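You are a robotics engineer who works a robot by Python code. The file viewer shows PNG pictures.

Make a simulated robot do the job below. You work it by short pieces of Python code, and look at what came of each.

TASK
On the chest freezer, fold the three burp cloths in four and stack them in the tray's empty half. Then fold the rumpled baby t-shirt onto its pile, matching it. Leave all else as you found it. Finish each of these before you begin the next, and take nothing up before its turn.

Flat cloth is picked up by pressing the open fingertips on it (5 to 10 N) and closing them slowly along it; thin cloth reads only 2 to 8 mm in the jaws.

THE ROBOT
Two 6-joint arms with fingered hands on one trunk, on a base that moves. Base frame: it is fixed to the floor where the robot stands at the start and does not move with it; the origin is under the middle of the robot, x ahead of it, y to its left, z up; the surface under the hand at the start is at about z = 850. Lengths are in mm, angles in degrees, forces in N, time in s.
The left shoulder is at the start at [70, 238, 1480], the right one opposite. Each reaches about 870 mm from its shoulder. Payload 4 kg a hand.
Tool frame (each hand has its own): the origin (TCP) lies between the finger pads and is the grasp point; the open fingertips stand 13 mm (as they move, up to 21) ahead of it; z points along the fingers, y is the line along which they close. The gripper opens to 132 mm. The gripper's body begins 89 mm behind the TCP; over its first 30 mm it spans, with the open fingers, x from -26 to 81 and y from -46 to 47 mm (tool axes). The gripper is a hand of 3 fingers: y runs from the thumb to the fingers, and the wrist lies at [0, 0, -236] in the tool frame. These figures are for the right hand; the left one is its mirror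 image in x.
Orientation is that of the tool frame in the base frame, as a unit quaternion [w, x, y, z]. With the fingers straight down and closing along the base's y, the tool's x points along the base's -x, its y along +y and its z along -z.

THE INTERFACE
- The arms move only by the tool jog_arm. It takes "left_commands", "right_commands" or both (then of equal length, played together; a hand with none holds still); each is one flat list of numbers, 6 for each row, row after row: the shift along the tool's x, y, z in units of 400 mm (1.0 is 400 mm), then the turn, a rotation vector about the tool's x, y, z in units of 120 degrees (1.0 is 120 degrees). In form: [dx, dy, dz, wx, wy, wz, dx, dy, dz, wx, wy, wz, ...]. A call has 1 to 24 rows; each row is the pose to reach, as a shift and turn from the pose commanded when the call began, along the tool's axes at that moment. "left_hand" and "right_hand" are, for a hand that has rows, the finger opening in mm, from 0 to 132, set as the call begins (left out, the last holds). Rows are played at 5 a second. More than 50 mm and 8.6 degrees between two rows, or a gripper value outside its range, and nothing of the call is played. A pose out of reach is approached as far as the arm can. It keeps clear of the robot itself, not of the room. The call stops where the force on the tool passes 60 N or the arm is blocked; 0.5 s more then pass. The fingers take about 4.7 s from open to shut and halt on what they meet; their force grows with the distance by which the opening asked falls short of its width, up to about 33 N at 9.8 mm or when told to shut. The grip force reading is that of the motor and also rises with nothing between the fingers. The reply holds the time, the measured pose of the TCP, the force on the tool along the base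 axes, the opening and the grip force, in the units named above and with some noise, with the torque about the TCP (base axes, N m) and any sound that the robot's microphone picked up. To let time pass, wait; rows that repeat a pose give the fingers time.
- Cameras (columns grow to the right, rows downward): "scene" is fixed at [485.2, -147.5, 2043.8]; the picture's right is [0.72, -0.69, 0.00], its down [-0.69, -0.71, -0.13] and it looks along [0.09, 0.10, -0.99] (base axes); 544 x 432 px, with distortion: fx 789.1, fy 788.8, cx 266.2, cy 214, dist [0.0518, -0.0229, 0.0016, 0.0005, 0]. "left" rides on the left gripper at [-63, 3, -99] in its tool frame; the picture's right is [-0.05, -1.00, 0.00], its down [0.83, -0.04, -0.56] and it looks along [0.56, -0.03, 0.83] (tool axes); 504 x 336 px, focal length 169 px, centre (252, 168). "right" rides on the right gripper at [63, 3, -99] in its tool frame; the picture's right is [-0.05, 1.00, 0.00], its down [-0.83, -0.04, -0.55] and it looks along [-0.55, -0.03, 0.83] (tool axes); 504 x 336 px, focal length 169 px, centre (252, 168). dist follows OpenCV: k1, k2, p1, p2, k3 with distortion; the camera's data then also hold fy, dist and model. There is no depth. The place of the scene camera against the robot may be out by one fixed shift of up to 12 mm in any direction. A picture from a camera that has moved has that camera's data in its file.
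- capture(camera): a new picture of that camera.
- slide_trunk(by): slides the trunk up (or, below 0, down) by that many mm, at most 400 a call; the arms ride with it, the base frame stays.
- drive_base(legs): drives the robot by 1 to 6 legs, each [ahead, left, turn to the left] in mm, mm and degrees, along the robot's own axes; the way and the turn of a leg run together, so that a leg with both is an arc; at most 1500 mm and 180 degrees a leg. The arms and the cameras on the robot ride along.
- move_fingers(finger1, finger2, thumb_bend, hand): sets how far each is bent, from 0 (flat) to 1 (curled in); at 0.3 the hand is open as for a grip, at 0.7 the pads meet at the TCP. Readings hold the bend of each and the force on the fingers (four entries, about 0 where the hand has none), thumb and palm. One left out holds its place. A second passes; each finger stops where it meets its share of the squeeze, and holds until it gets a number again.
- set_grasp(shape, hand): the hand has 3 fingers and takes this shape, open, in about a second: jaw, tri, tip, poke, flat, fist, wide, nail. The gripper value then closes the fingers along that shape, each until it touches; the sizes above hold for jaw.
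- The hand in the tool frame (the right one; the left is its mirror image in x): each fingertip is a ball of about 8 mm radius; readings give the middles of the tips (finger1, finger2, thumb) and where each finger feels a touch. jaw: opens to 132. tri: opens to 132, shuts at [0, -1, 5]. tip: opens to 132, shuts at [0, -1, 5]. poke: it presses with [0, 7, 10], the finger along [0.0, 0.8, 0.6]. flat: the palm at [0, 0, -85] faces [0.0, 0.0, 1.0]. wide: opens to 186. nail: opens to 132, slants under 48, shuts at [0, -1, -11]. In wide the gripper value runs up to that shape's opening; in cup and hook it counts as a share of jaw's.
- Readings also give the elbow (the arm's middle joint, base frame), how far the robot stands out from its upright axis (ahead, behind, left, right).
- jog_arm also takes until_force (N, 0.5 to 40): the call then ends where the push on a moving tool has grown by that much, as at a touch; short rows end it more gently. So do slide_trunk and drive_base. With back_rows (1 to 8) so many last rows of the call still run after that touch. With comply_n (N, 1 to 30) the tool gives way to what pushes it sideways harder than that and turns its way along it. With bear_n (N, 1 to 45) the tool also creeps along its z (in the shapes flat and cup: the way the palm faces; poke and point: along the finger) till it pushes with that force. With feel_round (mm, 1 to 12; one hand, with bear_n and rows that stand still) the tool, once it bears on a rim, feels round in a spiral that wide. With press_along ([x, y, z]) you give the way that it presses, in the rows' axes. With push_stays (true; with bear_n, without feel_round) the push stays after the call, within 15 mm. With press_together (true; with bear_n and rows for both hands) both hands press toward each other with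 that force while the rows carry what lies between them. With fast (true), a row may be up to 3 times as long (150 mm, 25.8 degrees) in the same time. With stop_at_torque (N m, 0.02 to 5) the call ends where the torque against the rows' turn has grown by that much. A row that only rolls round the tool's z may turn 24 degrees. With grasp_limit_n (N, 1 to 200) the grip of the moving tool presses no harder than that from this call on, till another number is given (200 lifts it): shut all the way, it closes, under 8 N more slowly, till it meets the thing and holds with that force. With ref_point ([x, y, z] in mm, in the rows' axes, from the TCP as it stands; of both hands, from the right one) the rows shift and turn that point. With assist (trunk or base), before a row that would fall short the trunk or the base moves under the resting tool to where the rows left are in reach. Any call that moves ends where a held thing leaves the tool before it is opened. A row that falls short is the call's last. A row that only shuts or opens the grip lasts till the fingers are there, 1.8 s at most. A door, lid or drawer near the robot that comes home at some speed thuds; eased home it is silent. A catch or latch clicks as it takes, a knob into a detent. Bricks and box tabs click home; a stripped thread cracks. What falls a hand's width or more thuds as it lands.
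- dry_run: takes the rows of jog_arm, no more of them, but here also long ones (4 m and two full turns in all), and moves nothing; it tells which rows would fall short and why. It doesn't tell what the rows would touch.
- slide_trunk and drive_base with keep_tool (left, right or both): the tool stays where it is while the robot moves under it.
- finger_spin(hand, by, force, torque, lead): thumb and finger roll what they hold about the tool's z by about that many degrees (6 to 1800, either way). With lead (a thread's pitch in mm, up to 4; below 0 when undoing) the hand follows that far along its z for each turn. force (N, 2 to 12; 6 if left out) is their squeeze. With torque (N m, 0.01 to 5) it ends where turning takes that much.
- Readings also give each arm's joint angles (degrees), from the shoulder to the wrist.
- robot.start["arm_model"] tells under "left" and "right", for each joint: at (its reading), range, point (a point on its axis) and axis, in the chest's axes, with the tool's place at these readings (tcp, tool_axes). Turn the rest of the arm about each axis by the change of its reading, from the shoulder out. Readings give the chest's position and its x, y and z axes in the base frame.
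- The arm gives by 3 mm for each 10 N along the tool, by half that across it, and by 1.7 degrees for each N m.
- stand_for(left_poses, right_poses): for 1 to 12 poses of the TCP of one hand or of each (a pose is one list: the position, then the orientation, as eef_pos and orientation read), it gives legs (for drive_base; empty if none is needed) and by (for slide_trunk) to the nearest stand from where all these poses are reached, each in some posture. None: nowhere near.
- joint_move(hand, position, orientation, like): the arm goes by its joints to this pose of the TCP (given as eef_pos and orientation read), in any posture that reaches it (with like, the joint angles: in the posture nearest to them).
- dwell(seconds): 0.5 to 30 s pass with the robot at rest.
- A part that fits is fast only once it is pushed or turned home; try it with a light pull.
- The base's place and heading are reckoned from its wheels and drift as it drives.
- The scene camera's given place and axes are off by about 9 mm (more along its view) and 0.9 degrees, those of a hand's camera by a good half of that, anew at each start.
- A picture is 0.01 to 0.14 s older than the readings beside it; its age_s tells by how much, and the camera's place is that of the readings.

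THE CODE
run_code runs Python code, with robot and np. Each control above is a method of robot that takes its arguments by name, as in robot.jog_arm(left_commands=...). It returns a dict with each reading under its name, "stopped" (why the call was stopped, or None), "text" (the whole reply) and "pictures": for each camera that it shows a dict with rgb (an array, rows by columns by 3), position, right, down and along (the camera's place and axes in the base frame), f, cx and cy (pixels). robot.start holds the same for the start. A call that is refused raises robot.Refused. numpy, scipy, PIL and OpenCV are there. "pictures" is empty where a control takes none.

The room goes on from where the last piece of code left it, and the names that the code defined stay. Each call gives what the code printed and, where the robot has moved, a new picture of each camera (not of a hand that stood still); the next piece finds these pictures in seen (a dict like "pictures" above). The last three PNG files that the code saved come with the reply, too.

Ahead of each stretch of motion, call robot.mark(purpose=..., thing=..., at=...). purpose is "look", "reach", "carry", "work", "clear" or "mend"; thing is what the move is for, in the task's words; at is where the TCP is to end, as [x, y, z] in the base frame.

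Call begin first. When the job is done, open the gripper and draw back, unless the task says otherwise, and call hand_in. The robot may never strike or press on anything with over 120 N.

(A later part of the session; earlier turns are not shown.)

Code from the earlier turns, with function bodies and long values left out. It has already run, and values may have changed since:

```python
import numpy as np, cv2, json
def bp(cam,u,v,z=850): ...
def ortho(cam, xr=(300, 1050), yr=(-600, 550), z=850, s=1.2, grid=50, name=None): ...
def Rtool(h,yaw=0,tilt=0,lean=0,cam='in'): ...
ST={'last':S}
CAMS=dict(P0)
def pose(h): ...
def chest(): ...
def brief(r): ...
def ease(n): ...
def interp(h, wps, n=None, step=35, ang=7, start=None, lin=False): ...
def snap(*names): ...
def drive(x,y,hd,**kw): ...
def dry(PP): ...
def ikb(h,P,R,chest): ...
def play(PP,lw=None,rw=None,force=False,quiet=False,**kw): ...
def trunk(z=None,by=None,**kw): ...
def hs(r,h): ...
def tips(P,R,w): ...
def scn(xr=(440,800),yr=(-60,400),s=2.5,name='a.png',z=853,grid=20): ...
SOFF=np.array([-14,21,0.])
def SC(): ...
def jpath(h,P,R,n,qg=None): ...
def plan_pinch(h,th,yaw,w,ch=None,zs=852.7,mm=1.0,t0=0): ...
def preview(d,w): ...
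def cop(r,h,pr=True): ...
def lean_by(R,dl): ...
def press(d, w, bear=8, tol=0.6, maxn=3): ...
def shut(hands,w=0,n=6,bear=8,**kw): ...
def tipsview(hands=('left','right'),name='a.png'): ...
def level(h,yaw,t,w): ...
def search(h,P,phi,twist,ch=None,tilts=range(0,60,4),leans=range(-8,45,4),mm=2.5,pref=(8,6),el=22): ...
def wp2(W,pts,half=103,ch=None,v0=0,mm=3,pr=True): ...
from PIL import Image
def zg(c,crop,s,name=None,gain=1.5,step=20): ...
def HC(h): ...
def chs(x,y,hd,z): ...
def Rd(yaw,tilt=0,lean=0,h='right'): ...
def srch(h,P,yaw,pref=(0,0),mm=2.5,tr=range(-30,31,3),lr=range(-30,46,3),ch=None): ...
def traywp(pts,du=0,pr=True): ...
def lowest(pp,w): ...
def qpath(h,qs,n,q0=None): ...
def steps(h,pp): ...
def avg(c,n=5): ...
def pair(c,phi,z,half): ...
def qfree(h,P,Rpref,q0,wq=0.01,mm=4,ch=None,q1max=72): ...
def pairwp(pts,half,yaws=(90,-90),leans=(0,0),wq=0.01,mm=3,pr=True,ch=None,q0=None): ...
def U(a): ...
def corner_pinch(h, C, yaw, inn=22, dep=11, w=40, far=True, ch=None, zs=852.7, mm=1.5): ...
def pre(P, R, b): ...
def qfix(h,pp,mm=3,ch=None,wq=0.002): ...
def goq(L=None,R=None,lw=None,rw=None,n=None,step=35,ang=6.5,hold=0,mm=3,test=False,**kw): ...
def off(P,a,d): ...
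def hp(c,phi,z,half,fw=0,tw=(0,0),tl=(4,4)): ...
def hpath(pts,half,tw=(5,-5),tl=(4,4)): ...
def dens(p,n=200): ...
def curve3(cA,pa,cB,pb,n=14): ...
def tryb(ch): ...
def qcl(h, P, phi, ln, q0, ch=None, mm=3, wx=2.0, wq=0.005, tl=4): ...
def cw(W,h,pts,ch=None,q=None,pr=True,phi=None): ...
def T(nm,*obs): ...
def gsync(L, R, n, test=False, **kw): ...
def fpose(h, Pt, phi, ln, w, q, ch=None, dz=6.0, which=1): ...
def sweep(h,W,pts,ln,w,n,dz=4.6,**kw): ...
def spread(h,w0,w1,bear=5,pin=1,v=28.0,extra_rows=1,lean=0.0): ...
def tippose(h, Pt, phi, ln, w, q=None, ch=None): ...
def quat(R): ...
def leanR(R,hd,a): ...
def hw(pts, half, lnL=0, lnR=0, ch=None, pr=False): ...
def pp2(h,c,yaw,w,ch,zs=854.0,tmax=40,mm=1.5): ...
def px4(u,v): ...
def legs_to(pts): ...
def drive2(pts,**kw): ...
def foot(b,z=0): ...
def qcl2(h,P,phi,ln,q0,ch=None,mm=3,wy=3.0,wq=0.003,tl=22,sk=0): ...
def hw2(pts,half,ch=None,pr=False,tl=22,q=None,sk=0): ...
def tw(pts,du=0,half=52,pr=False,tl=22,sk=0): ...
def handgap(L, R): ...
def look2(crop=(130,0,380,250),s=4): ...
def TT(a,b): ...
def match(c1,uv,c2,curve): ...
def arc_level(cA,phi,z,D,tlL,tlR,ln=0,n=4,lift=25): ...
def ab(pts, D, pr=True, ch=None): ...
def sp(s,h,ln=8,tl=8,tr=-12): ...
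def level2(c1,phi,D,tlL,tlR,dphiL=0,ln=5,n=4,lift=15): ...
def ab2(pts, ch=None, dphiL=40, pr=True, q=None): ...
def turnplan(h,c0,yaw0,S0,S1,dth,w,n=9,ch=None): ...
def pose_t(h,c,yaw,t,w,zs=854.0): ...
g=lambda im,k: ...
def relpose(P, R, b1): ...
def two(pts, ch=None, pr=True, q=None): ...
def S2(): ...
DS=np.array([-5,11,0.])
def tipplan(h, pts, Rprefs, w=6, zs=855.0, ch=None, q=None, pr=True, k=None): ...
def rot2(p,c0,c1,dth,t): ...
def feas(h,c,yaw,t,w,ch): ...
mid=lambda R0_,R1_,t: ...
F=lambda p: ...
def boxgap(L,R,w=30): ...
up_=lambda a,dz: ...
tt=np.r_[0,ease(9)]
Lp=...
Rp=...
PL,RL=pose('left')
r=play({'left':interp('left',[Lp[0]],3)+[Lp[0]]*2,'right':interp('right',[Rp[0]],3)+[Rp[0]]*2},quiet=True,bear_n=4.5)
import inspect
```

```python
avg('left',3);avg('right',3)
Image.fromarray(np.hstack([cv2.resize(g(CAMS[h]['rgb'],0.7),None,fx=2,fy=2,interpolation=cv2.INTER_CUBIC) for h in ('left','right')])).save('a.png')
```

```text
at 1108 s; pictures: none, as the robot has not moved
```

View /workdir/runs/start0/a.png

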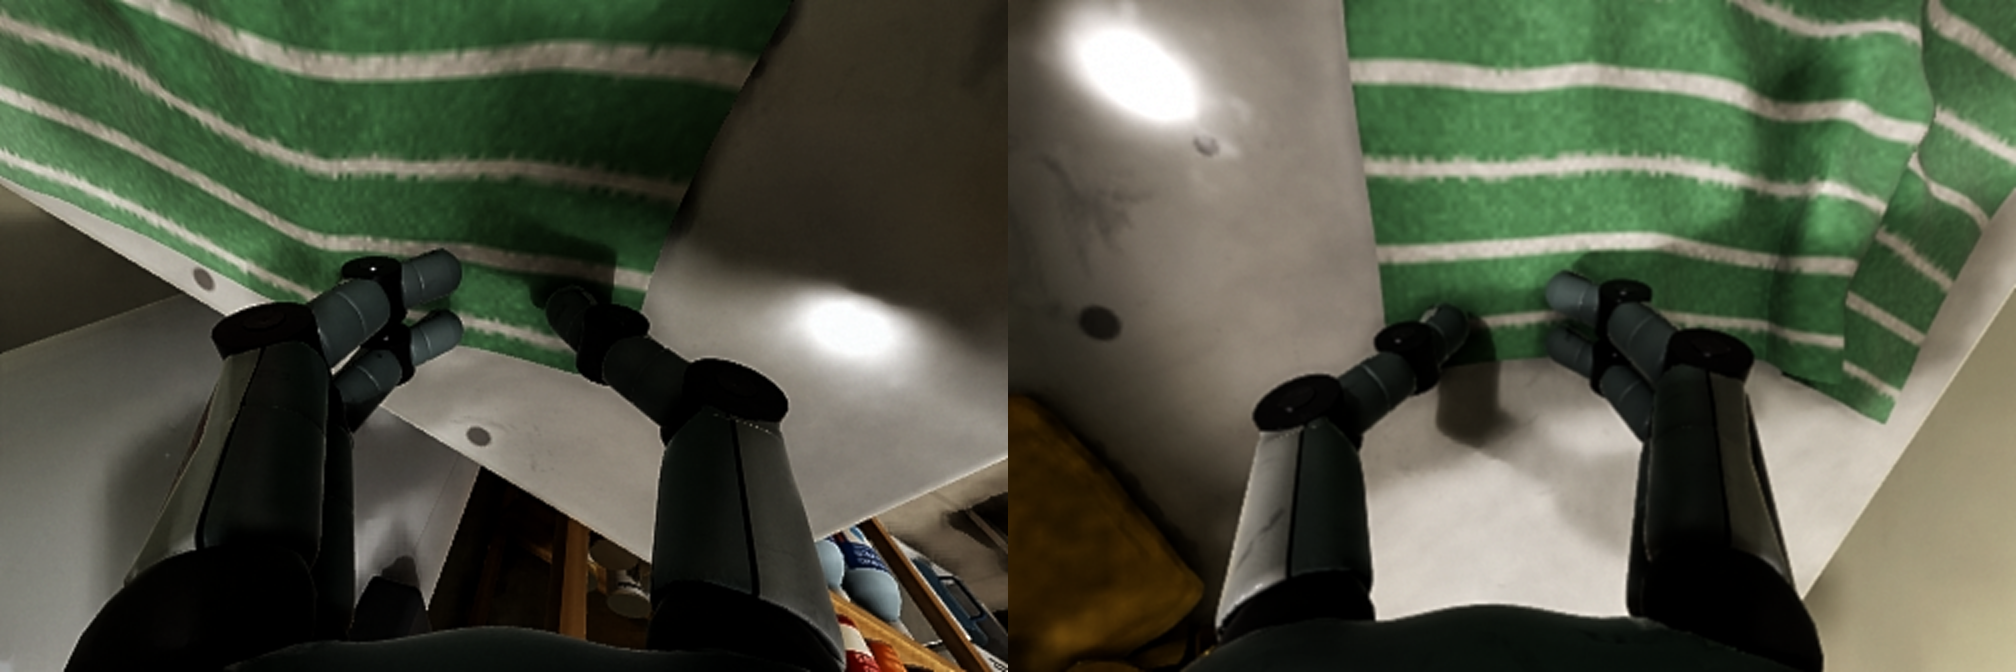

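```python
tl0=tips(*pose('left'),30)[2]; tr0=tips(*pose('right'),30)[2]; print(tl0,tr0)
e=ease(10)
ptsR=[tr0[:2]+np.array([-105,-6])*t for t in e]
Rp=tipplan('right',ptsR,[Rtool('right',21,20+16*t,11+7*t) for t in e],w=30,zs=tr0[2]-8,k=2)
ptsL=[tl0[:2]+np.array([-100,-6])*t for t in e]
Lp=tipplan('left',ptsL,[pose('left')[1]]*10,w=30,zs=tl0[2]-8,k=2)
print(steps('left',Lp),steps('right',Rp))
print(dry({'left':Lp,'right':Rp})['text'])
```

```text
[622.73300834 295.58169319 860.46409352] [680.03448938  86.82578029 861.98738475]
r [695.  93. 870.] 2 [12.2  3.6  0. ] [28, -8, 0, 66, 14, -83, 2] 1 [ 0.03  0.41 -0.91]
r [685.  93. 870.] 2 [12.7  3.3  0. ] [27, -8, 0, 69, 16, -84, 1] 2 [ 0.01  0.44 -0.9 ]
r [674.  92. 870.] 2 [13.4  3.   0. ] [24, -7, 0, 71, 20, -84, 0] 3 [-0.    0.48 -0.88]
r [662.  91. 870.] 2 [14.2  2.8  0. ] [22, -7, 0, 74, 23, -84, -1] 4 [-0.02  0.52 -0.85]
r [649.  90. 871.] 2 [16.4  4.   0. ] [18, -6, 0, 78, 27, -83, -2] 5 [-0.01  0.58 -0.82]
r [636.  89. 871.] 2 [17.5  4.4  0. ] [15, -6, 0, 81, 29, -83, -3] 5 [-0.02  0.61 -0.8 ]
r [623.  88. 871.] 2 [18.5  4.9  0. ] [13, -6, 0, 84, 31, -82, -4] 5 [-0.02  0.63 -0.77]
r [612.  87. 872.] 2 [19.3  5.3  0. ] [10, -6, 0, 86, 33, -82, -5] 5 [-0.02  0.66 -0.76]
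r [603.  87. 872.] 2 [20.3  6.   0. ] [8, -6, 0, 88, 34, -81, -6] 4 [-0.02  0.67 -0.74]
r [596.  86. 872.] 2 [20.8  6.3  0. ] [7, -6, 0, 89, 35, -81, -7] 4 [-0.02  0.69 -0.73]
l [637. 303. 870.] 2 [ 8.6 10.7  0. ] [32, -9, 0, 63, -3, -82, 1] 0 [ 0.24 -0.01 -0.97]
l [628. 303. 870.] 2 [ 8.2 10.5  0. ] [30, -9, 0, 65, -2, -83, 1] 1 [ 0.24 -0.02 -0.97]
l [618. 302. 869.] 2 [ 7.7 10.3  0. ] [29, -8, 0, 68, -1, -85, 0] 2 [ 0.24 -0.03 -0.97]
l [606. 301. 869.] 2 [ 7.3 10.1  0. ] [27, -8, 0, 72, 0, -87, 0] 3 [ 0.24 -0.05 -0.97]
l [593. 301. 869.] 2 [ 6.9 10.1  0. ] [24, -7, 0, 75, 1, -88, -1] 4 [ 0.24 -0.06 -0.97]
l [581. 300. 869.] 2 [ 6.6 10.1  0. ] [22, -7, 0, 78, 2, -89, -1] 4 [ 0.24 -0.07 -0.97]
l [569. 299. 870.] 2 [ 7.5 11.2  0. ] [19, -6, 0, 83, 4, -89, -1] 5 [ 0.26 -0.08 -0.96]
l [558. 299. 870.] 2 [ 7.6 11.2  0. ] [17, -6, 0, 86, 4, -90, -2] 4 [ 0.26 -0.07 -0.96]
l [550. 298. 870.] 2 [ 7.7 11.2  0. ] [16, -6, 0, 88, 3, -91, -2] 4 [ 0.26 -0.07 -0.96]
l [543. 298. 870.] 2 [ 7.8 11.2  0. ] [14, -6, 0, 89, 3, -91, -2] 4 [ 0.26 -0.06 -0.96]
(np.float64(12.4), np.float64(1.5)) (np.float64(13.2), np.float64(3.7))
every row is in reach
left fingertips at the last pose, as now bent (base frame): [[570.0, 295.0, 868.0], [563.0, 317.0, 865.0], [524.0, 291.0, 857.0]]
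right fingertips at the last pose, as now bent (base frame): [[612.0, 105.0, 878.0], [622.0, 89.0, 863.0], [577.0, 81.0, 857.0]]
at 1108 s; pictures: scene
```

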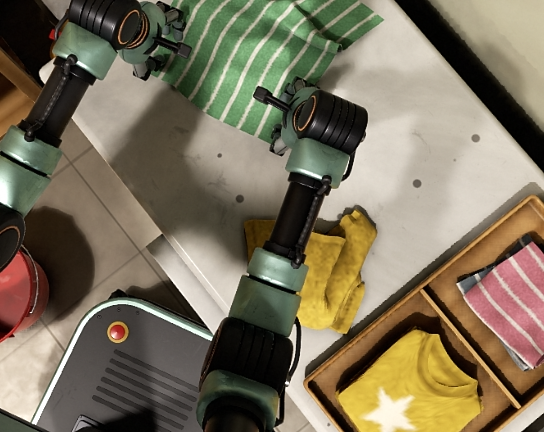

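```python
robot.mark(purpose='work',thing='green burp cloth: draw it flat',at=[543,298,870])
r=play({'left':Lp,'right':Rp},bear_n=4.5)
snap('scene'); scn(xr=(420,960),yr=(-40,440),s=2,name='a.png',grid=50)
```

```text
NOTE ["left joints allow a turn about the tool's z of: [170.0, -170.0]", "right joints allow a turn about the tool's z of: [180.0, -160.0]"]
t 1110.8 stopped None
  left [549.4, 298.2, 869.9] F [5.7, 0.7, 15.1] w 29.1 gf 0.2 q [14.3, -5.3, 0.0, 89.9, 3.9, -90.9, -1.3]
  right [599.1, 86.2, 872.3] F [2.3, 1.8, 9.9] w 30.0 gf 0.0 q [7.0, -6.2, 0.0, 89.5, 34.6, -80.9, -7.3]
at 1111 s; pictures: scene, right, left, a.png
```

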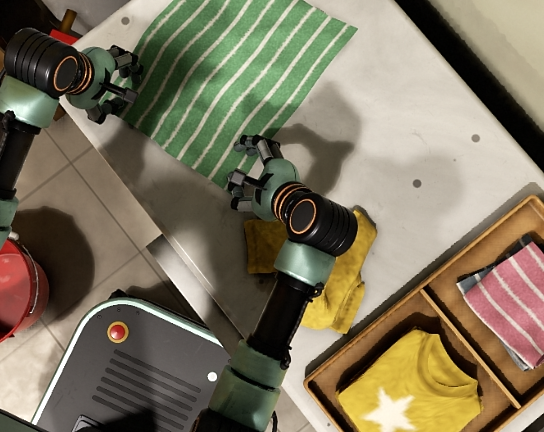

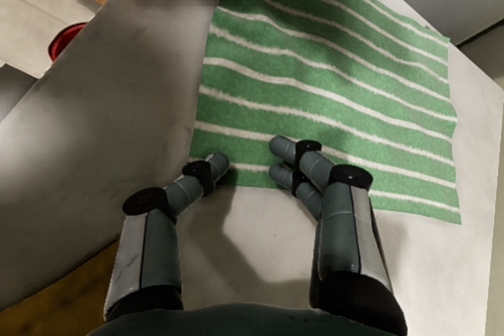

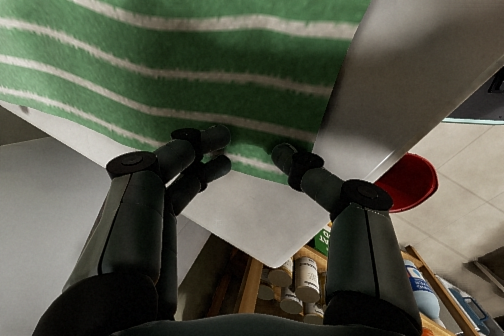

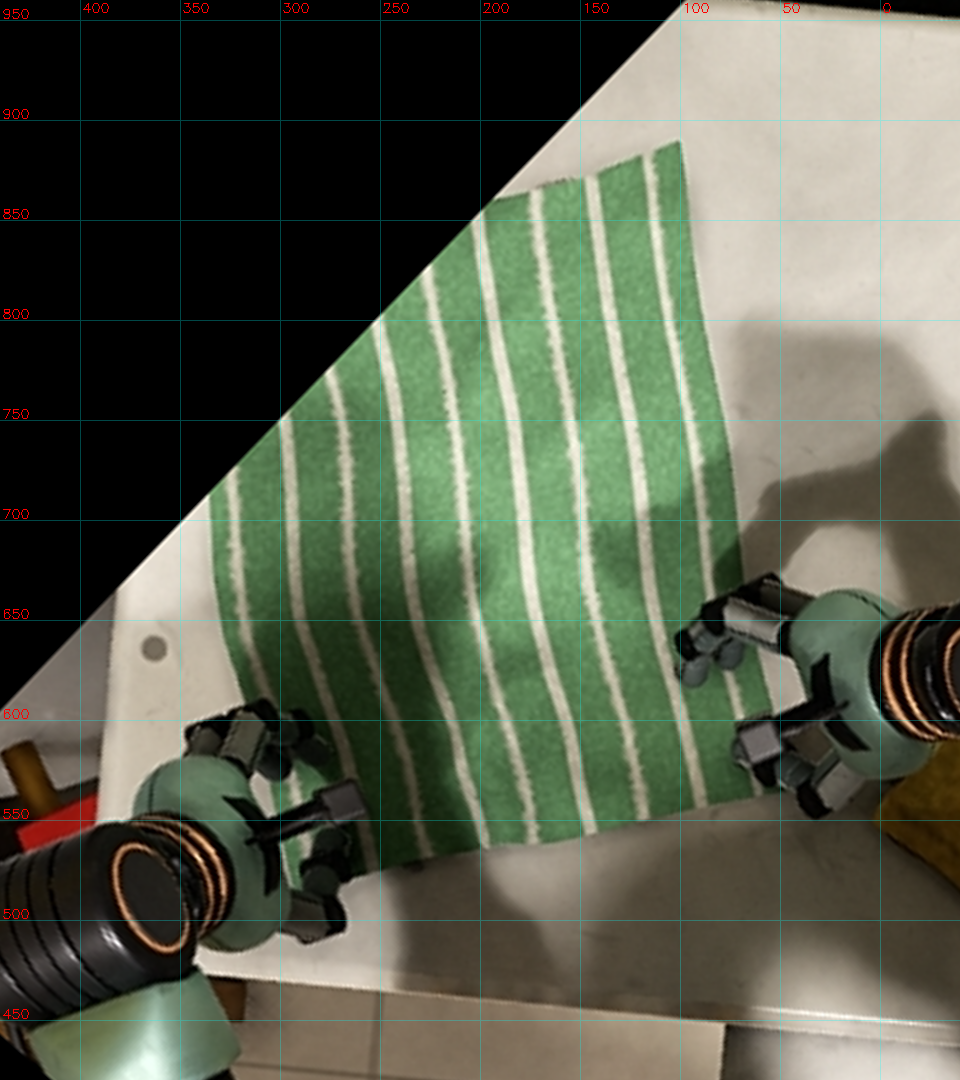

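```python
avg('left',3);avg('right',3);avg('scene',3)
print(SOFF,DS)
ims=[ortho(c,xr=(460,930),yr=(0,400),z=853,s=1.6,grid=50) for c in (HC('left'),S2(),HC('right'))]
Image.fromarray(g(np.hstack(ims),0.8)).save('a.png')
```

```text
[-14.  21.   0.] [-5. 11.  0.]
at 1111 s; pictures: a.png
```

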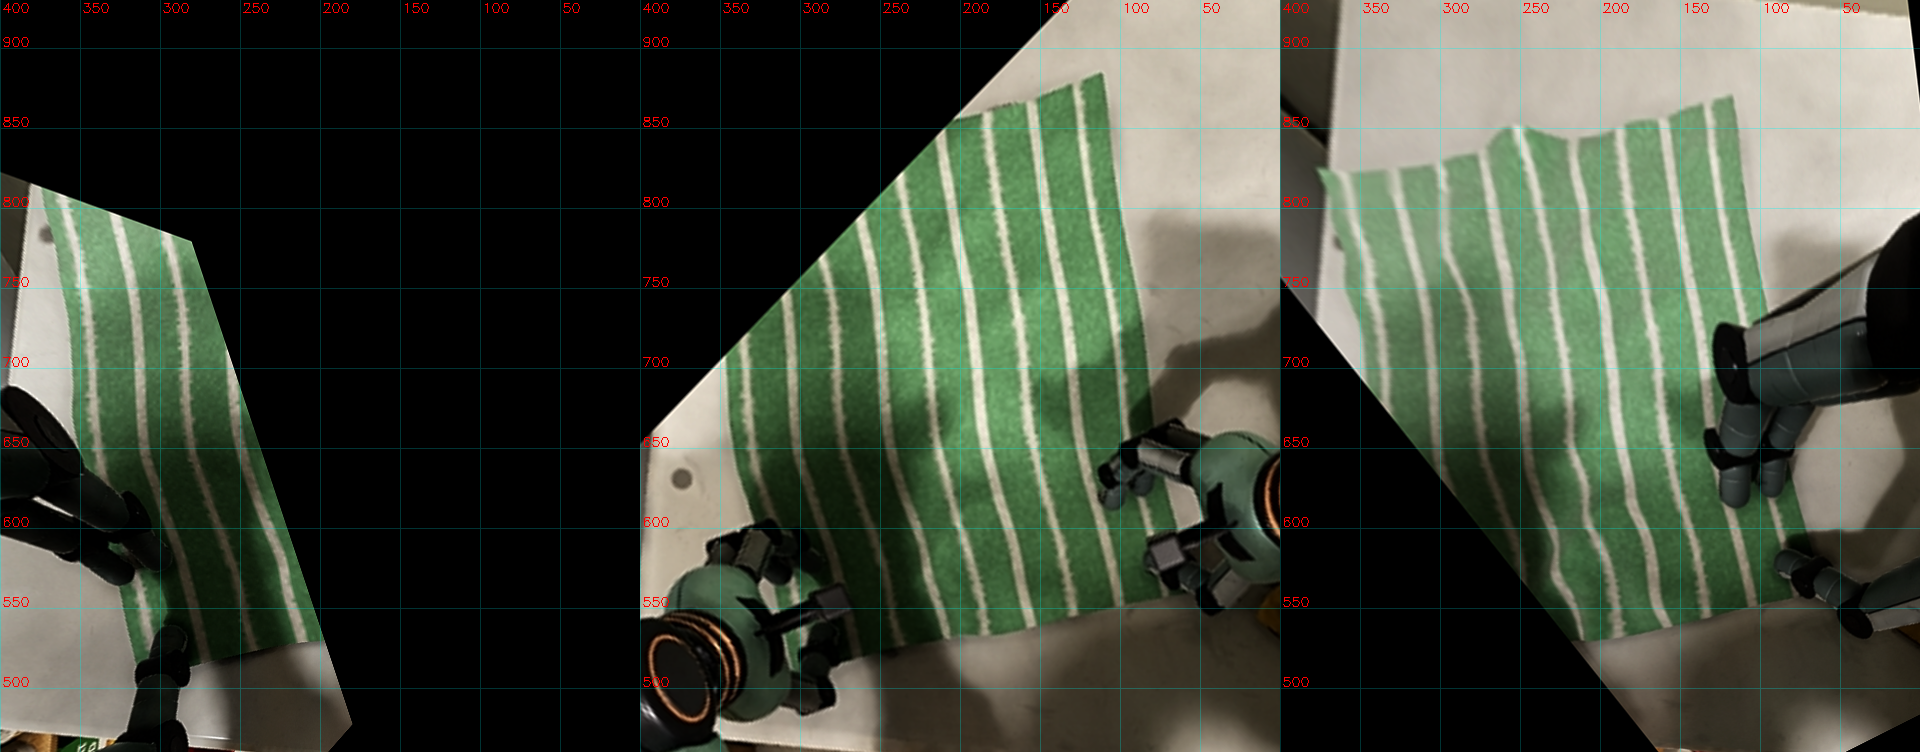

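```python
cL=np.array([668,333.]);cR=np.array([718,107.])
for b in [(102.4,-63.3,22.1),(110,-35,23.5),(112,-25,22),(112,-50,25),(112,-63,26)]:
    for z in (1350,1320,1380):
        ch=chs(*b,z); o=[]
        for h,c in (('left',cL),('right',cR)):
            a=pp2(h,c,11,50,ch); o.append(None if a is None else (a[2],ikb(h,a[0],a[1],ch)[1].round().astype(int).tolist()))
        print(b,z,o)
print(chest())
```

```text
(102.4, -63.3, 22.1) 1350 [None, (4, [50, -14, 0, 31, -5, -81, 23])]
(102.4, -63.3, 22.1) 1320 [None, (0, [52, -16, 0, 33, -9, -87, 24])]
(102.4, -63.3, 22.1) 1380 [None, (10, [48, -12, 0, 30, 1, -74, 19])]
(110, -35, 23.5) 1350 [None, (0, [43, -13, 0, 44, -9, -89, 22])]
(110, -35, 23.5) 1320 [None, (0, [42, -13, 0, 51, -9, -95, 21])]
(110, -35, 23.5) 1380 [None, (0, [45, -12, 0, 35, -8, -82, 22])]
(112, -25, 22) 1350 [None, (0, [43, -14, 0, 45, -10, -89, 21])]
(112, -25, 22) 1320 [(0, [54, -11, 0, 31, -6, -86, -2]), (2, [41, -14, 0, 54, -8, -95, 19])]
(112, -25, 22) 1380 [None, (0, [44, -13, 0, 36, -9, -82, 21])]
(112, -50, 25) 1350 [None, (0, [43, -12, 0, 44, -9, -89, 23])]
(112, -50, 25) 1320 [None, (0, [43, -13, 0, 50, -9, -95, 22])]
(112, -50, 25) 1380 [None, (0, [45, -12, 0, 35, -8, -82, 24])]
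(112, -63, 26) 1350 [None, (0, [45, -12, 0, 42, -8, -88, 24])]
(112, -63, 26) 1320 [None, (0, [44, -13, 0, 49, -9, -94, 24])]
(112, -63, 26) 1380 [None, (0, [47, -12, 0, 32, -8, -80, 25])]
(106.0, -59.2, 1350.9, 22.1)
at 1111 s; pictures: none, as the robot has not moved
```

```python
for b in [(113,-25,22),(113,-25,20),(113,-25,18.5),(113,-45,22),(113,-45,20)]:
    for z in (1335,1320,1305):
        ch=chs(*b,z); o=[]
        for h,c in (('left',cL),('right',cR)):
            a=pp2(h,c,11,50,ch); o.append(None if a is None else (a[2],ikb(h,a[0],a[1],ch)[1].round().astype(int).tolist()))
        print(b,z,o)
print(ST['last']['stands out'] if 'stands out' in ST['last'] else [k for k in ST['last'] if not k.startswith(('left','right'))])
print(ST['text'])
```

```text
(113, -25, 22) 1335 [(2, [54, -10, 0, 28, -4, -82, -2]), (2, [41, -13, 0, 51, -8, -93, 19])]
(113, -25, 22) 1320 [(0, [53, -11, 0, 32, -6, -86, -2]), (4, [39, -13, 0, 56, -6, -95, 19])]
(113, -25, 22) 1305 [(0, [52, -11, 0, 36, -7, -90, -2]), (4, [40, -13, 0, 59, -6, -98, 18])]
(113, -25, 20) 1335 [(0, [51, -9, 0, 34, -6, -86, -2]), (10, [38, -13, 0, 55, 0, -90, 16])]
(113, -25, 20) 1320 [(0, [50, -9, 0, 39, -6, -89, -2]), (10, [38, -13, 0, 58, -1, -93, 17])]
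(113, -25, 20) 1305 [(0, [49, -9, 0, 42, -6, -92, -2]), (10, [38, -13, 0, 60, -1, -96, 17])]
(113, -25, 18.5) 1335 [(0, [48, -7, 0, 39, -5, -88, -2]), (14, [38, -13, 0, 55, 3, -89, 15])]
(113, -25, 18.5) 1320 [(0, [48, -7, 0, 43, -5, -91, -2]), (14, [38, -13, 0, 58, 3, -91, 15])]
(113, -25, 18.5) 1305 [(0, [47, -8, 0, 46, -5, -94, -2]), (16, [37, -12, 0, 62, 5, -94, 15])]
(113, -45, 22) 1335 [None, (6, [41, -13, 0, 50, -5, -90, 20])]
(113, -45, 22) 1320 [(0, [56, -9, 0, 28, -5, -84, -3]), (8, [40, -13, 0, 55, -3, -93, 19])]
(113, -45, 22) 1305 [(0, [54, -9, 0, 33, -5, -88, -3]), (8, [40, -13, 0, 57, -3, -95, 19])]
(113, -45, 20) 1335 [(0, [53, -7, 0, 31, -4, -84, -3]), (14, [39, -13, 0, 53, 3, -88, 16])]
(113, -45, 20) 1320 [(0, [52, -7, 0, 36, -4, -88, -3]), (14, [39, -13, 0, 56, 3, -90, 17])]
(113, -45, 20) 1305 [(0, [51, -7, 0, 40, -5, -91, -3]), (16, [38, -13, 0, 60, 5, -92, 16])]
[600.0, 260.0, 300.0, 300.0]
time_s: 1110.8
left_eef_pos: [549.4, 298.2, 869.9]
left_orientation: [0.129, 0.574, 0.807, 0.052]
left_ft_force: [5.7, 0.7, 15.1]
left_torque: [-0.07, 0.27, 0.01]
left_gripper_width: 29.1
left_gripper_force: 0.2
left_shape: jaw
left_bend: [0.61, 0.61, 0.61]
left_finger forces: [0.0, 0.1, 0.0, 0.0, 14.6, 0.1]
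left_fingertips: [[-11.2, 22.7, 5.1], [12.2, 23.1, 4.5], [0.2, -22.9, 3.7]]
left_touch: [-, -, [4.7, -26.0, 13.8]]
left_joint angles: [14.3, -5.3, 0.0, 89.9, 3.9, -90.9, -1.3]
left_elbow: [193.0, 200.0, 1049.0]
right_eef_pos: [599.1, 86.2, 872.3]
right_orientation: [-0.197, 0.478, 0.796, 0.314]
right_ft_force: [2.3, 1.8, 9.9]
right_torque: [-0.1, 0.22, 0.04]
right_gripper_width: 30.0
right_gripper_force: 0.0
right_shape: jaw
right_bend: [0.61, 0.61, 0.61]
right_finger forces: [0.1, 0.0, 0.1, 0.0, 7.3, 0.0]
right_fingertips: [[12.0, 23.1, 4.6], [-11.7, 22.0, 5.3], [0.3, -24.7, 3.4]]
right_touch: [-, -, [-5.1, -25.6, 14.4]]
right_joint angles: [7.0, -6.2, 0.0, 89.5, 34.6, -80.9, -7.3]
right_elbow: [308.1, -196.0, 1039.0]
left joints allow a turn about the tool's z of: [170.0, -170.0]
right joints allow a turn about the tool's z of: [180.0, -160.0]
trunk travel left (down, up): [-797.0, 143.0]
robot x, y, heading: [102.4, -63.4, 22.1]
stands out: [600.0, 260.0, 300.0, 300.0]
chest position: [106.0, -59.2, 1350.9]
chest axes: [[0.9294, 0.3691, -0.0009], [-0.3691, 0.9294, 0.0008], [0.0012, -0.0004, 1.0]]
at 1111 s; pictures: none, as the robot has not moved
```

```python
b1=(112,-25,22); ch=chs(*b1,1320)
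PL,RL,_=pp2('left',cL,11,50,ch); PR,RR,_=pp2('right',cR,11,50,ch)
A=relpose(PL+[0,0,31+24],RL,b1); B_=relpose(PR+[0,0,31+24],RR,b1)
robot.mark(purpose='reach',thing='green burp cloth: middles of its side edges',at=PL.round().tolist())
pl,pr_=pose('left'),pose('right')
r=goq([up_(pl,14),(pl[0]+[15,0,40],pl[1])],[up_(pr_,14),(pr_[0]+[15,0,40],pr_[1])],n=3)
r=goq([A],[B_],lw=50,rw=50)
r=drive(*b1); trunk(1320)
avg('left',3);avg('right',3);avg('scene',3)
ims=[ortho(c,xr=(460,930),yr=(0,400),z=853,s=1.6,grid=50) for c in (HC('left'),S2(),HC('right'))]
Image.fromarray(g(np.hstack(ims),0.8)).save('a.png'); brief(ST['last'])
```

```text
NOTE ["left joints allow a turn about the tool's z of: [170.0, -170.0]", "right joints allow a turn about the tool's z of: [170.0, -160.0]"]
FELL SHORT 10.220567498920937 ["left joints allow a turn about the tool's z of: [170.0, -170.0]", "right joints allow a turn about the tool's z of: [170.0, -160.0]"]
t 1112.6 stopped None
  left [561.5, 298.1, 900.1] F [0.1, 0.4, 0.8] w 29.4 gf 0.1 q [17.6, -6.3, 0.0, 91.2, 2.8, -96.0, -0.8]
  right [612.5, 87.0, 905.2] F [0.0, 1.0, -0.2] w 30.0 gf 0.0 q [9.7, -5.8, 0.0, 92.5, 34.4, -85.7, -3.9]
right dev max 4 end 2 (np.float64(15.3), np.float64(7.4))
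NOTE ["left joints allow a turn about the tool's z of: [170.0, -170.0]", "right joints allow a turn about the tool's z of: [150.0, -190.0]"]
t 1114.9 stopped None
  left [657.5, 295.3, 922.8] F [0.2, 0.7, 0.6] w 49.2 gf 0.0 q [50.0, -11.5, 0.0, 42.9, -7.6, -93.7, -2.4]
  right [707.6, 69.0, 923.1] F [-0.1, 0.0, -0.9] w 49.8 gf 0.0 q [41.2, -13.5, 0.0, 58.0, -6.7, -100.8, 18.6]
t 1116.4 stopped None
  left [669.7, 333.7, 921.7] F [-0.1, -0.7, -0.4] w 49.2 gf 0.0 q [50.1, -11.4, 0.0, 42.7, -7.6, -93.6, -2.4]
  right [719.1, 106.5, 922.4] F [0.2, 0.5, -0.6] w 49.8 gf 0.1 q [41.2, -13.5, 0.0, 58.0, -6.7, -100.8, 18.6]
[113.5, -20.8, 21.6] [119.8, -17.7, 1350.6]
chest [118.2, -19.7, 1320.3] None
t 1117.4 stopped None
  left [668.8, 332.3, 892.3] F [0.0, 0.3, 0.7] w 49.2 gf 0.0 q [50.2, -11.4, 0.0, 42.6, -7.5, -93.5, -2.4]
  right [717.7, 104.6, 893.1] F [-0.2, 0.0, -0.7] w 49.8 gf 0.1 q [41.1, -13.5, 0.0, 58.2, -6.7, -100.9, 18.6]
at 1117 s; pictures: scene, right, left, a.png
```

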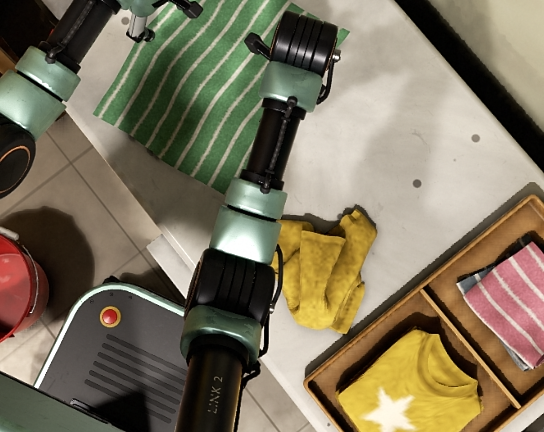

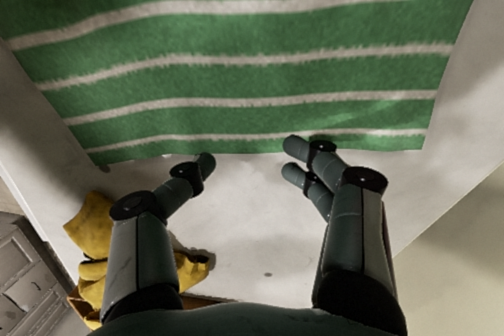

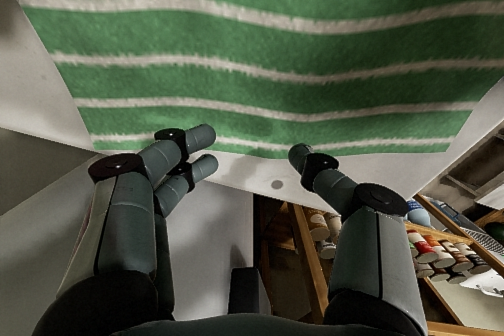

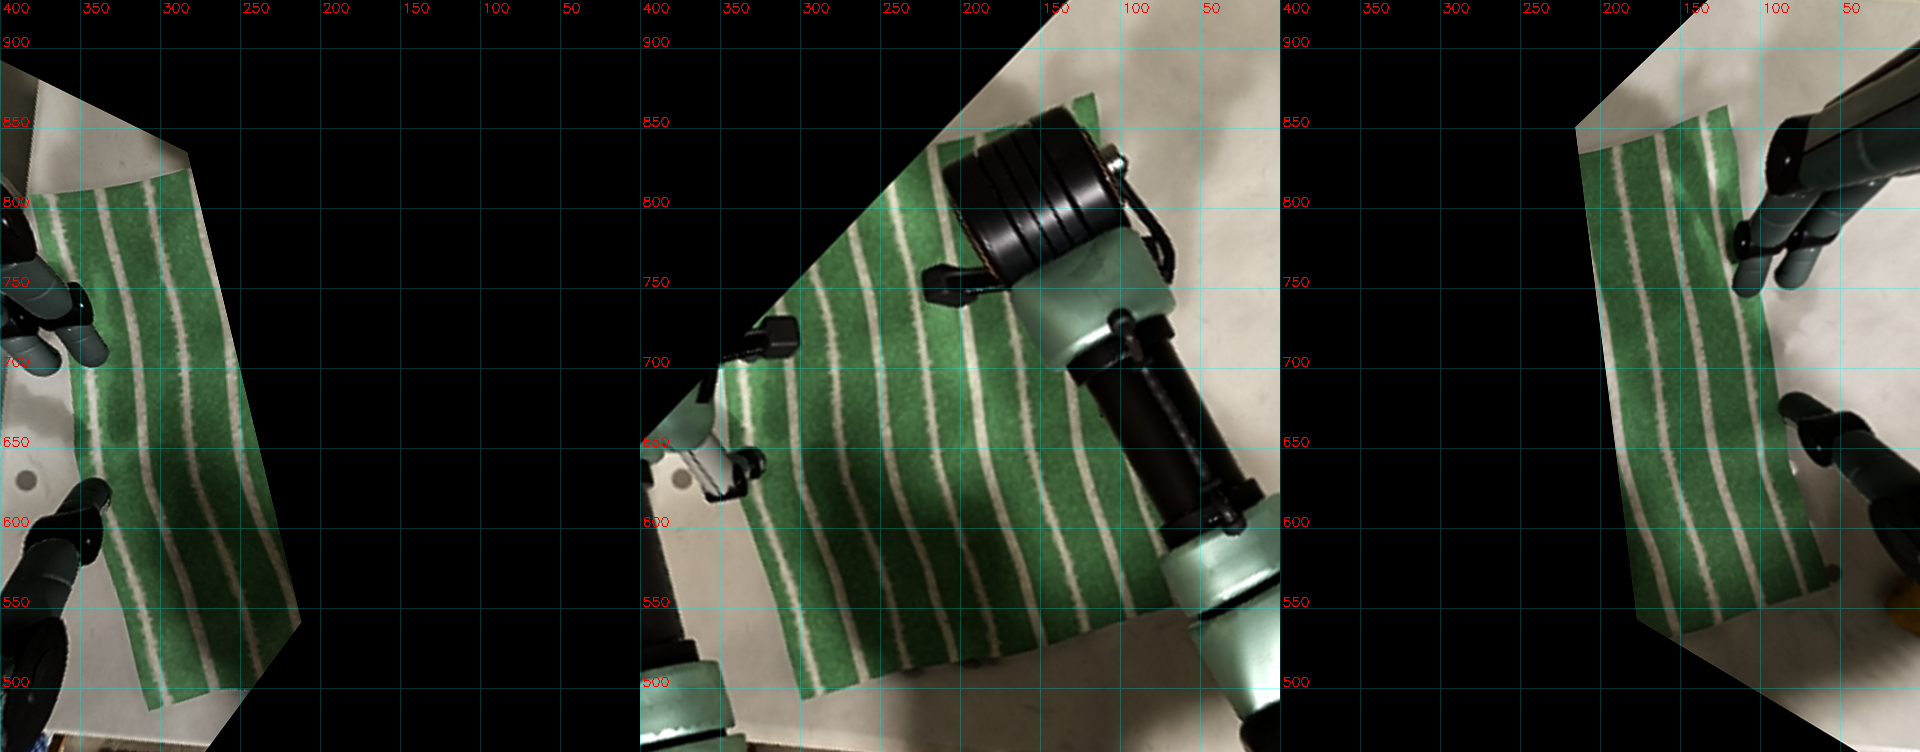

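```python
cL=np.array([652,333.]);cR=np.array([708,112.]); ch=chest()
PL,RL,t1=pp2('left',cL,12,50,ch); PR,RR,t2=pp2('right',cR,12,50,ch); print(t1,t2,PL,PR)
robot.mark(purpose='reach',thing='green burp cloth: middles of its side edges',at=PL.round().tolist())
r=goq([(PL+[0,0,8],RL)],[(PR+[0,0,8],RR)],n=3,hold=1)
ys=press({'left':(PL,RL),'right':(PR,RR)},50,bear=8)
look2()
```

```text
0 10 [652.02901593 333.00616753 867.4498552 ] [708.08216871 111.28960242 868.64464562]
right dev max 2 end 2 (np.float64(8.2), np.float64(3.3))
NOTE ["left joints allow a turn about the tool's z of: [170.0, -170.0]", "right joints allow a turn about the tool's z of: [150.0, -180.0]"]
t 1119.1 stopped None
  left [651.0, 332.8, 875.0] F [0.2, 0.4, 0.3] w 49.2 gf 0.0 q [45.1, -11.1, 0.0, 48.7, -8.0, -94.7, -2.1]
  right [708.9, 111.4, 876.3] F [0.1, 0.1, -0.8] w 49.8 gf 0.1 q [36.2, -11.6, 0.0, 63.3, 1.3, -97.6, 16.3]
   left cop 32.1 Fz -7.5 z 864.7 lean 0.7 w 50.0 ff [0.0, 0.0, 0.0, 0.0, 0.1, 0.0]
   right cop 29.5 Fz -9.0 z 866.9 lean 2.0 w 49.4 ff [0.1, 0.8, 0.0, 0.0, 0.1, 0.0]
   left cop 16.9 Fz -6.8 z 864.5 lean 1.1 w 50.9 ff [0.0, 0.1, 0.0, 0.1, 0.7, 0.0]
   right cop -9.5 Fz -8.1 z 866.9 lean 2.0 w 49.6 ff [0.0, 0.1, 0.0, 0.0, 0.1, 0.0]
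at 1122 s; pictures: scene, right, left, a.png
```

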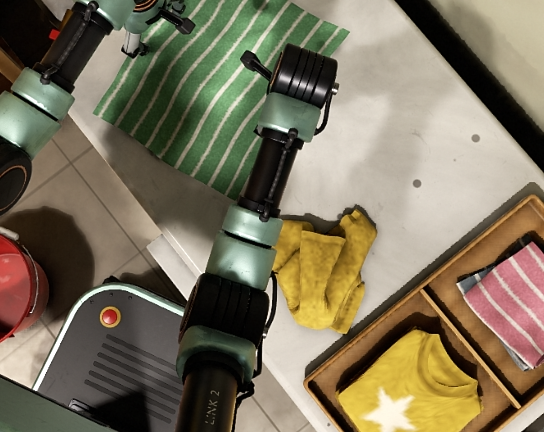

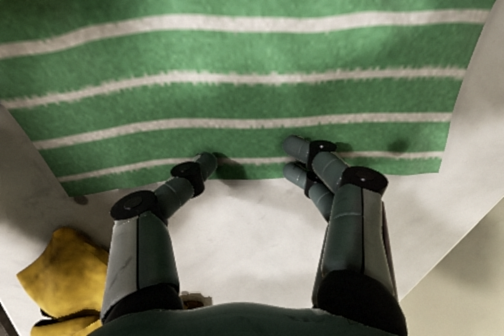

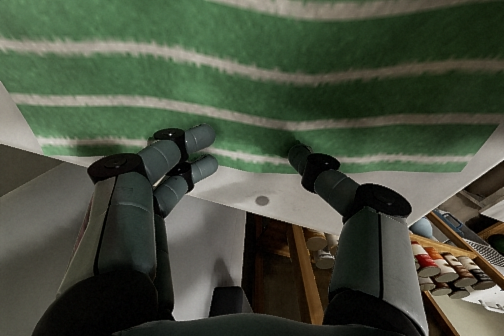

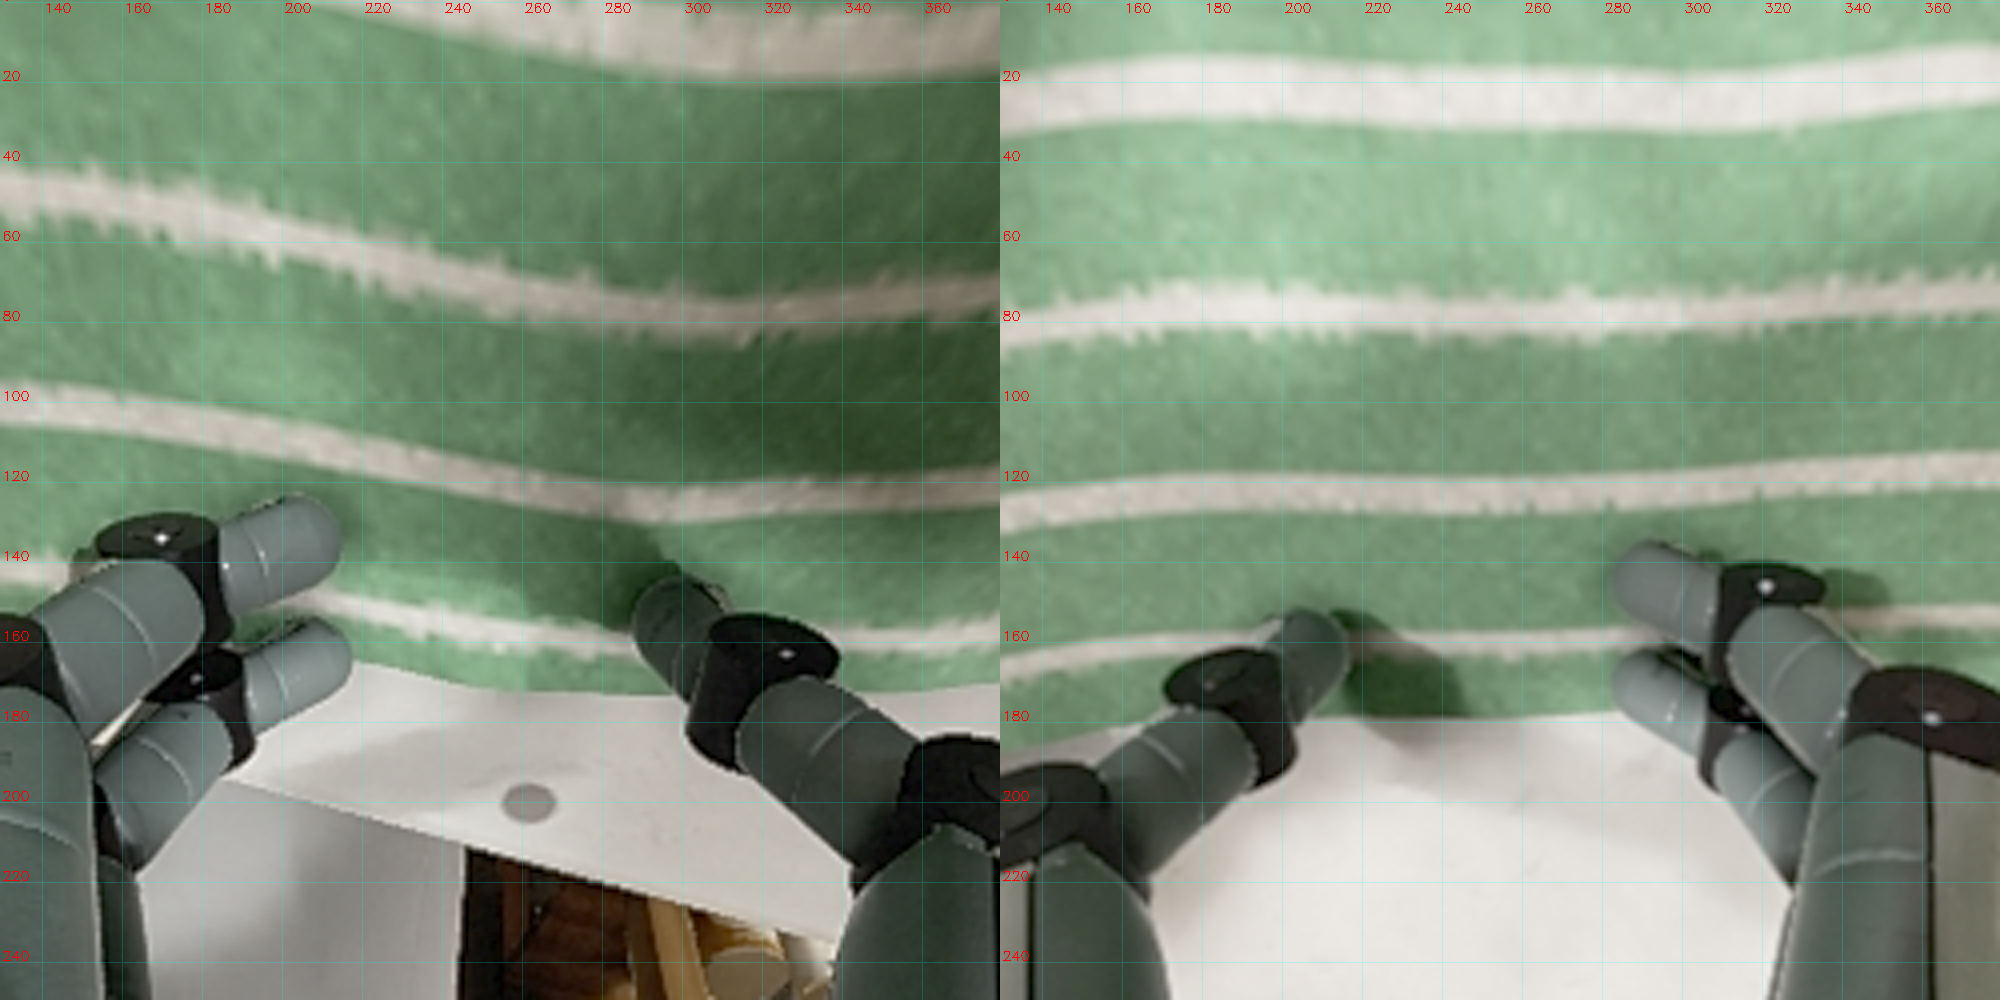

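```python
robot.mark(purpose='work',thing='green burp cloth: pinch up its side edges',at=PL.round().tolist())
P,R=pose('left'); P2,R2=pose('right')
r=play({'left':[(P,lean_by(R,0.4))]*5,'right':[(P2,R2)]*5},lw=26,rw=26,quiet=True,force=True,bear_n=8,grasp_limit_n=15)
cop(r,'left');cop(r,'right'); look2()
```

```text
left cop -0.7 Fz -7.7 z 862.6 lean 1.4 w 16.1 ff [0.0, 0.1, 0.0, 0.0, 1.0, 0.0]
   right cop 8.7 Fz -8.0 z 864.7 lean 2.4 w 16.3 ff [0.1, 0.0, 0.1, 0.1, 0.0, 0.0]
at 1124 s; pictures: scene, right, left, a.png
```

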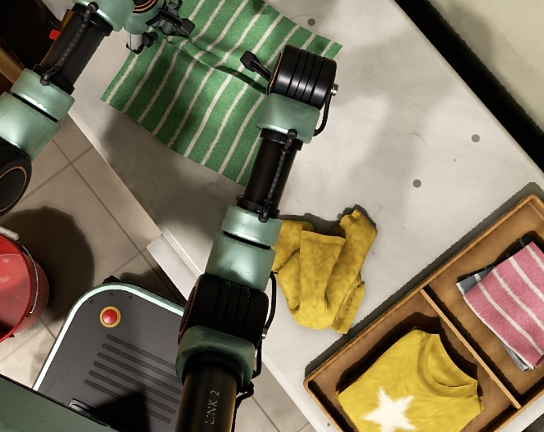

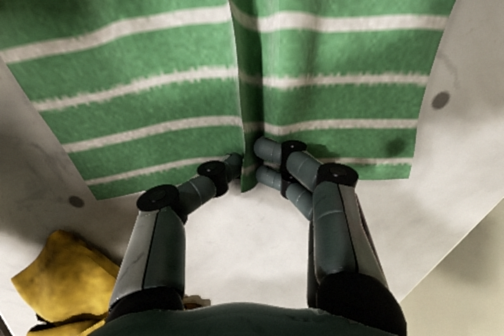

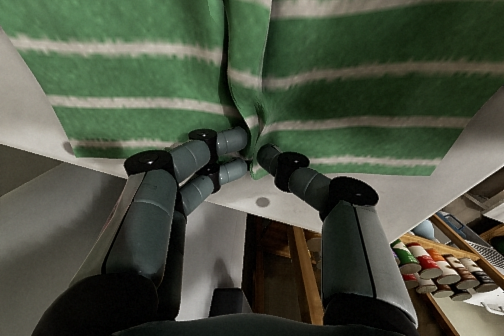

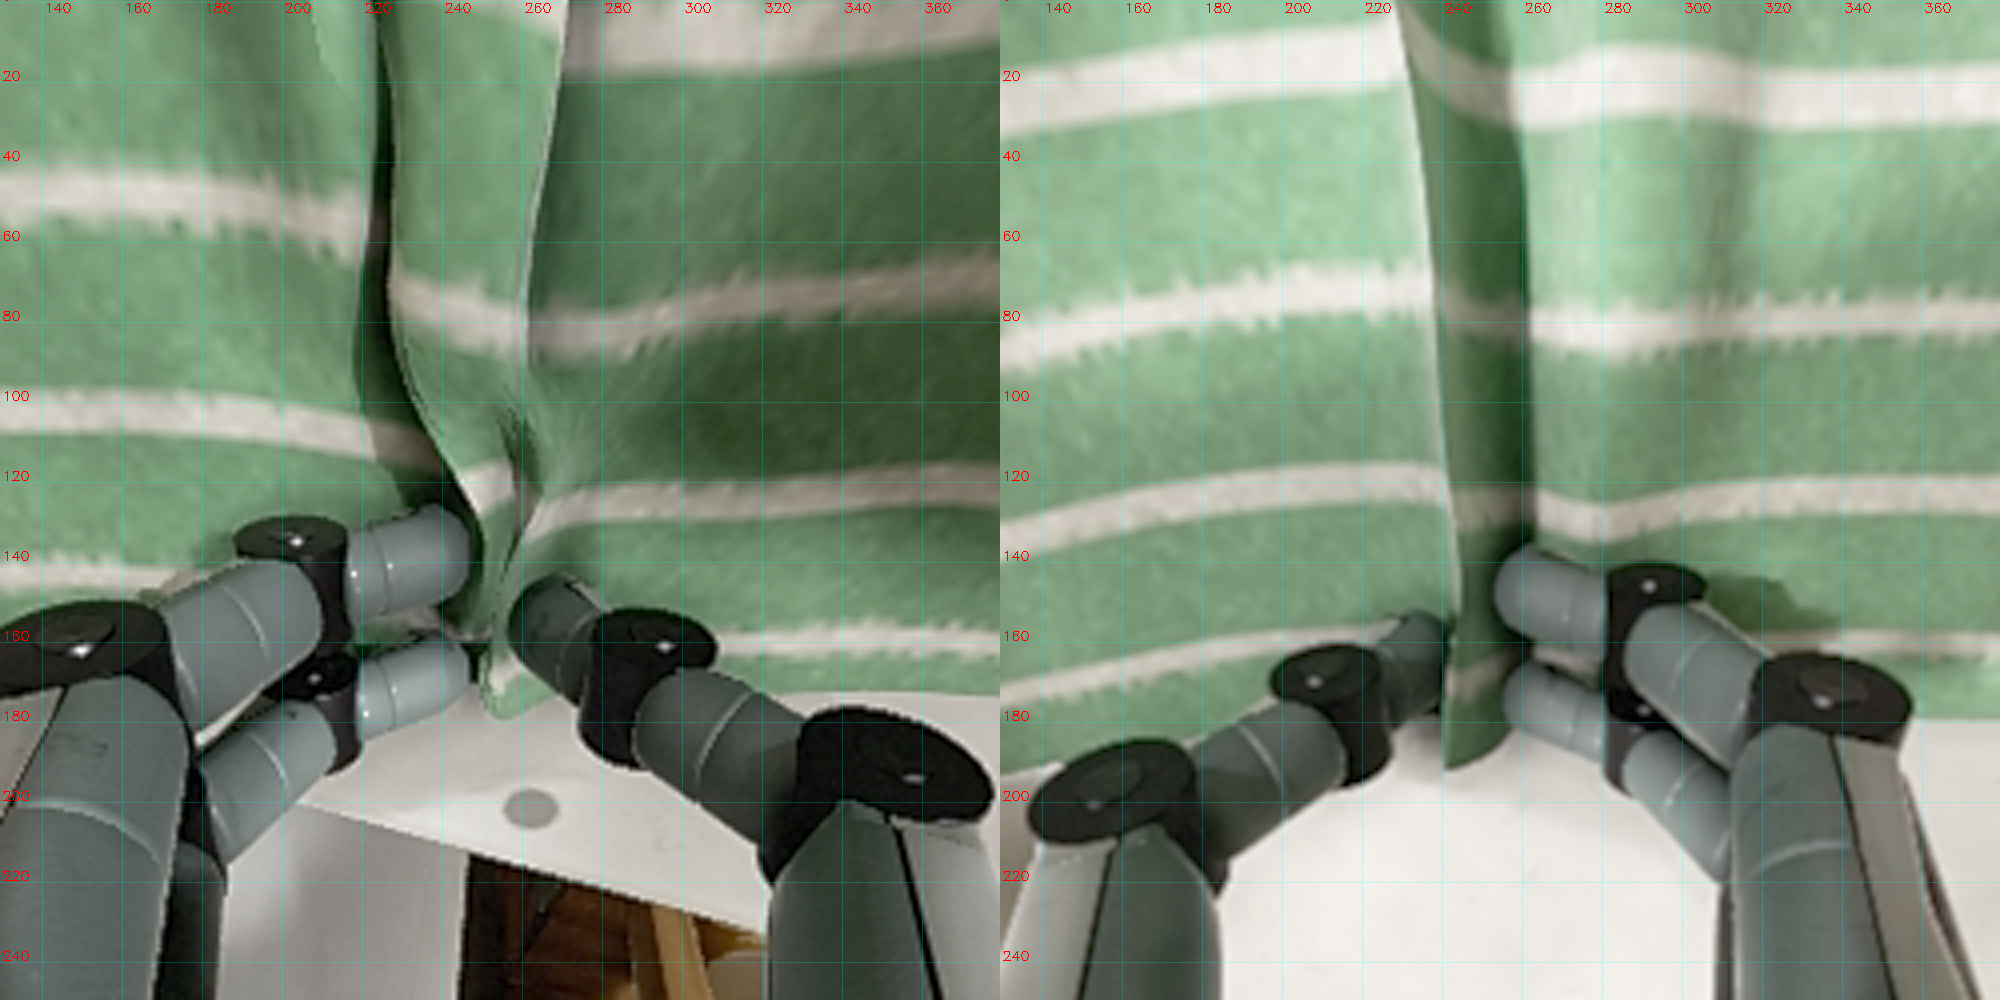

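```python
r=shut(['left','right'],0,5,bear=8,grasp_limit_n=15)
avg('scene',2); look2()
c0=(pose('left')[0]+pose('right')[0])/2; D0=np.linalg.norm(pose('left')[0]-pose('right')[0]); print(c0,D0)
print(np.degrees(np.arctan2(*(pose('right')[0]-pose('left')[0])[:2]*[1,-1])))
```

```text
[] 1125.0
left [652.6, 332.8, 862.3] F [-0.6, 0.7, 8.2] w 10.4 gf 15.0 ff [0.1, 0.1, 0.0, 0.0, 0.0, 0.1] tips [[-12.2, 7.9, 3.7], [12.2, 6.6, 2.3], [0.5, -7.8, 0.1]] touch None
right [708.4, 113.4, 864.3] F [0.1, 0.3, 7.3] w 11.8 gf 15.0 ff [0.1, 0.1, 0.0, 0.0, 0.0, 0.0] tips [[11.9, 6.9, 3.0], [-11.8, 10.2, 1.9], [0.1, -8.2, 0.7]] touch None
[680.5 223.1 863.3] 226.3934628031472
14.269501191622142
at 1125 s; pictures: scene, right, left, a.png
```

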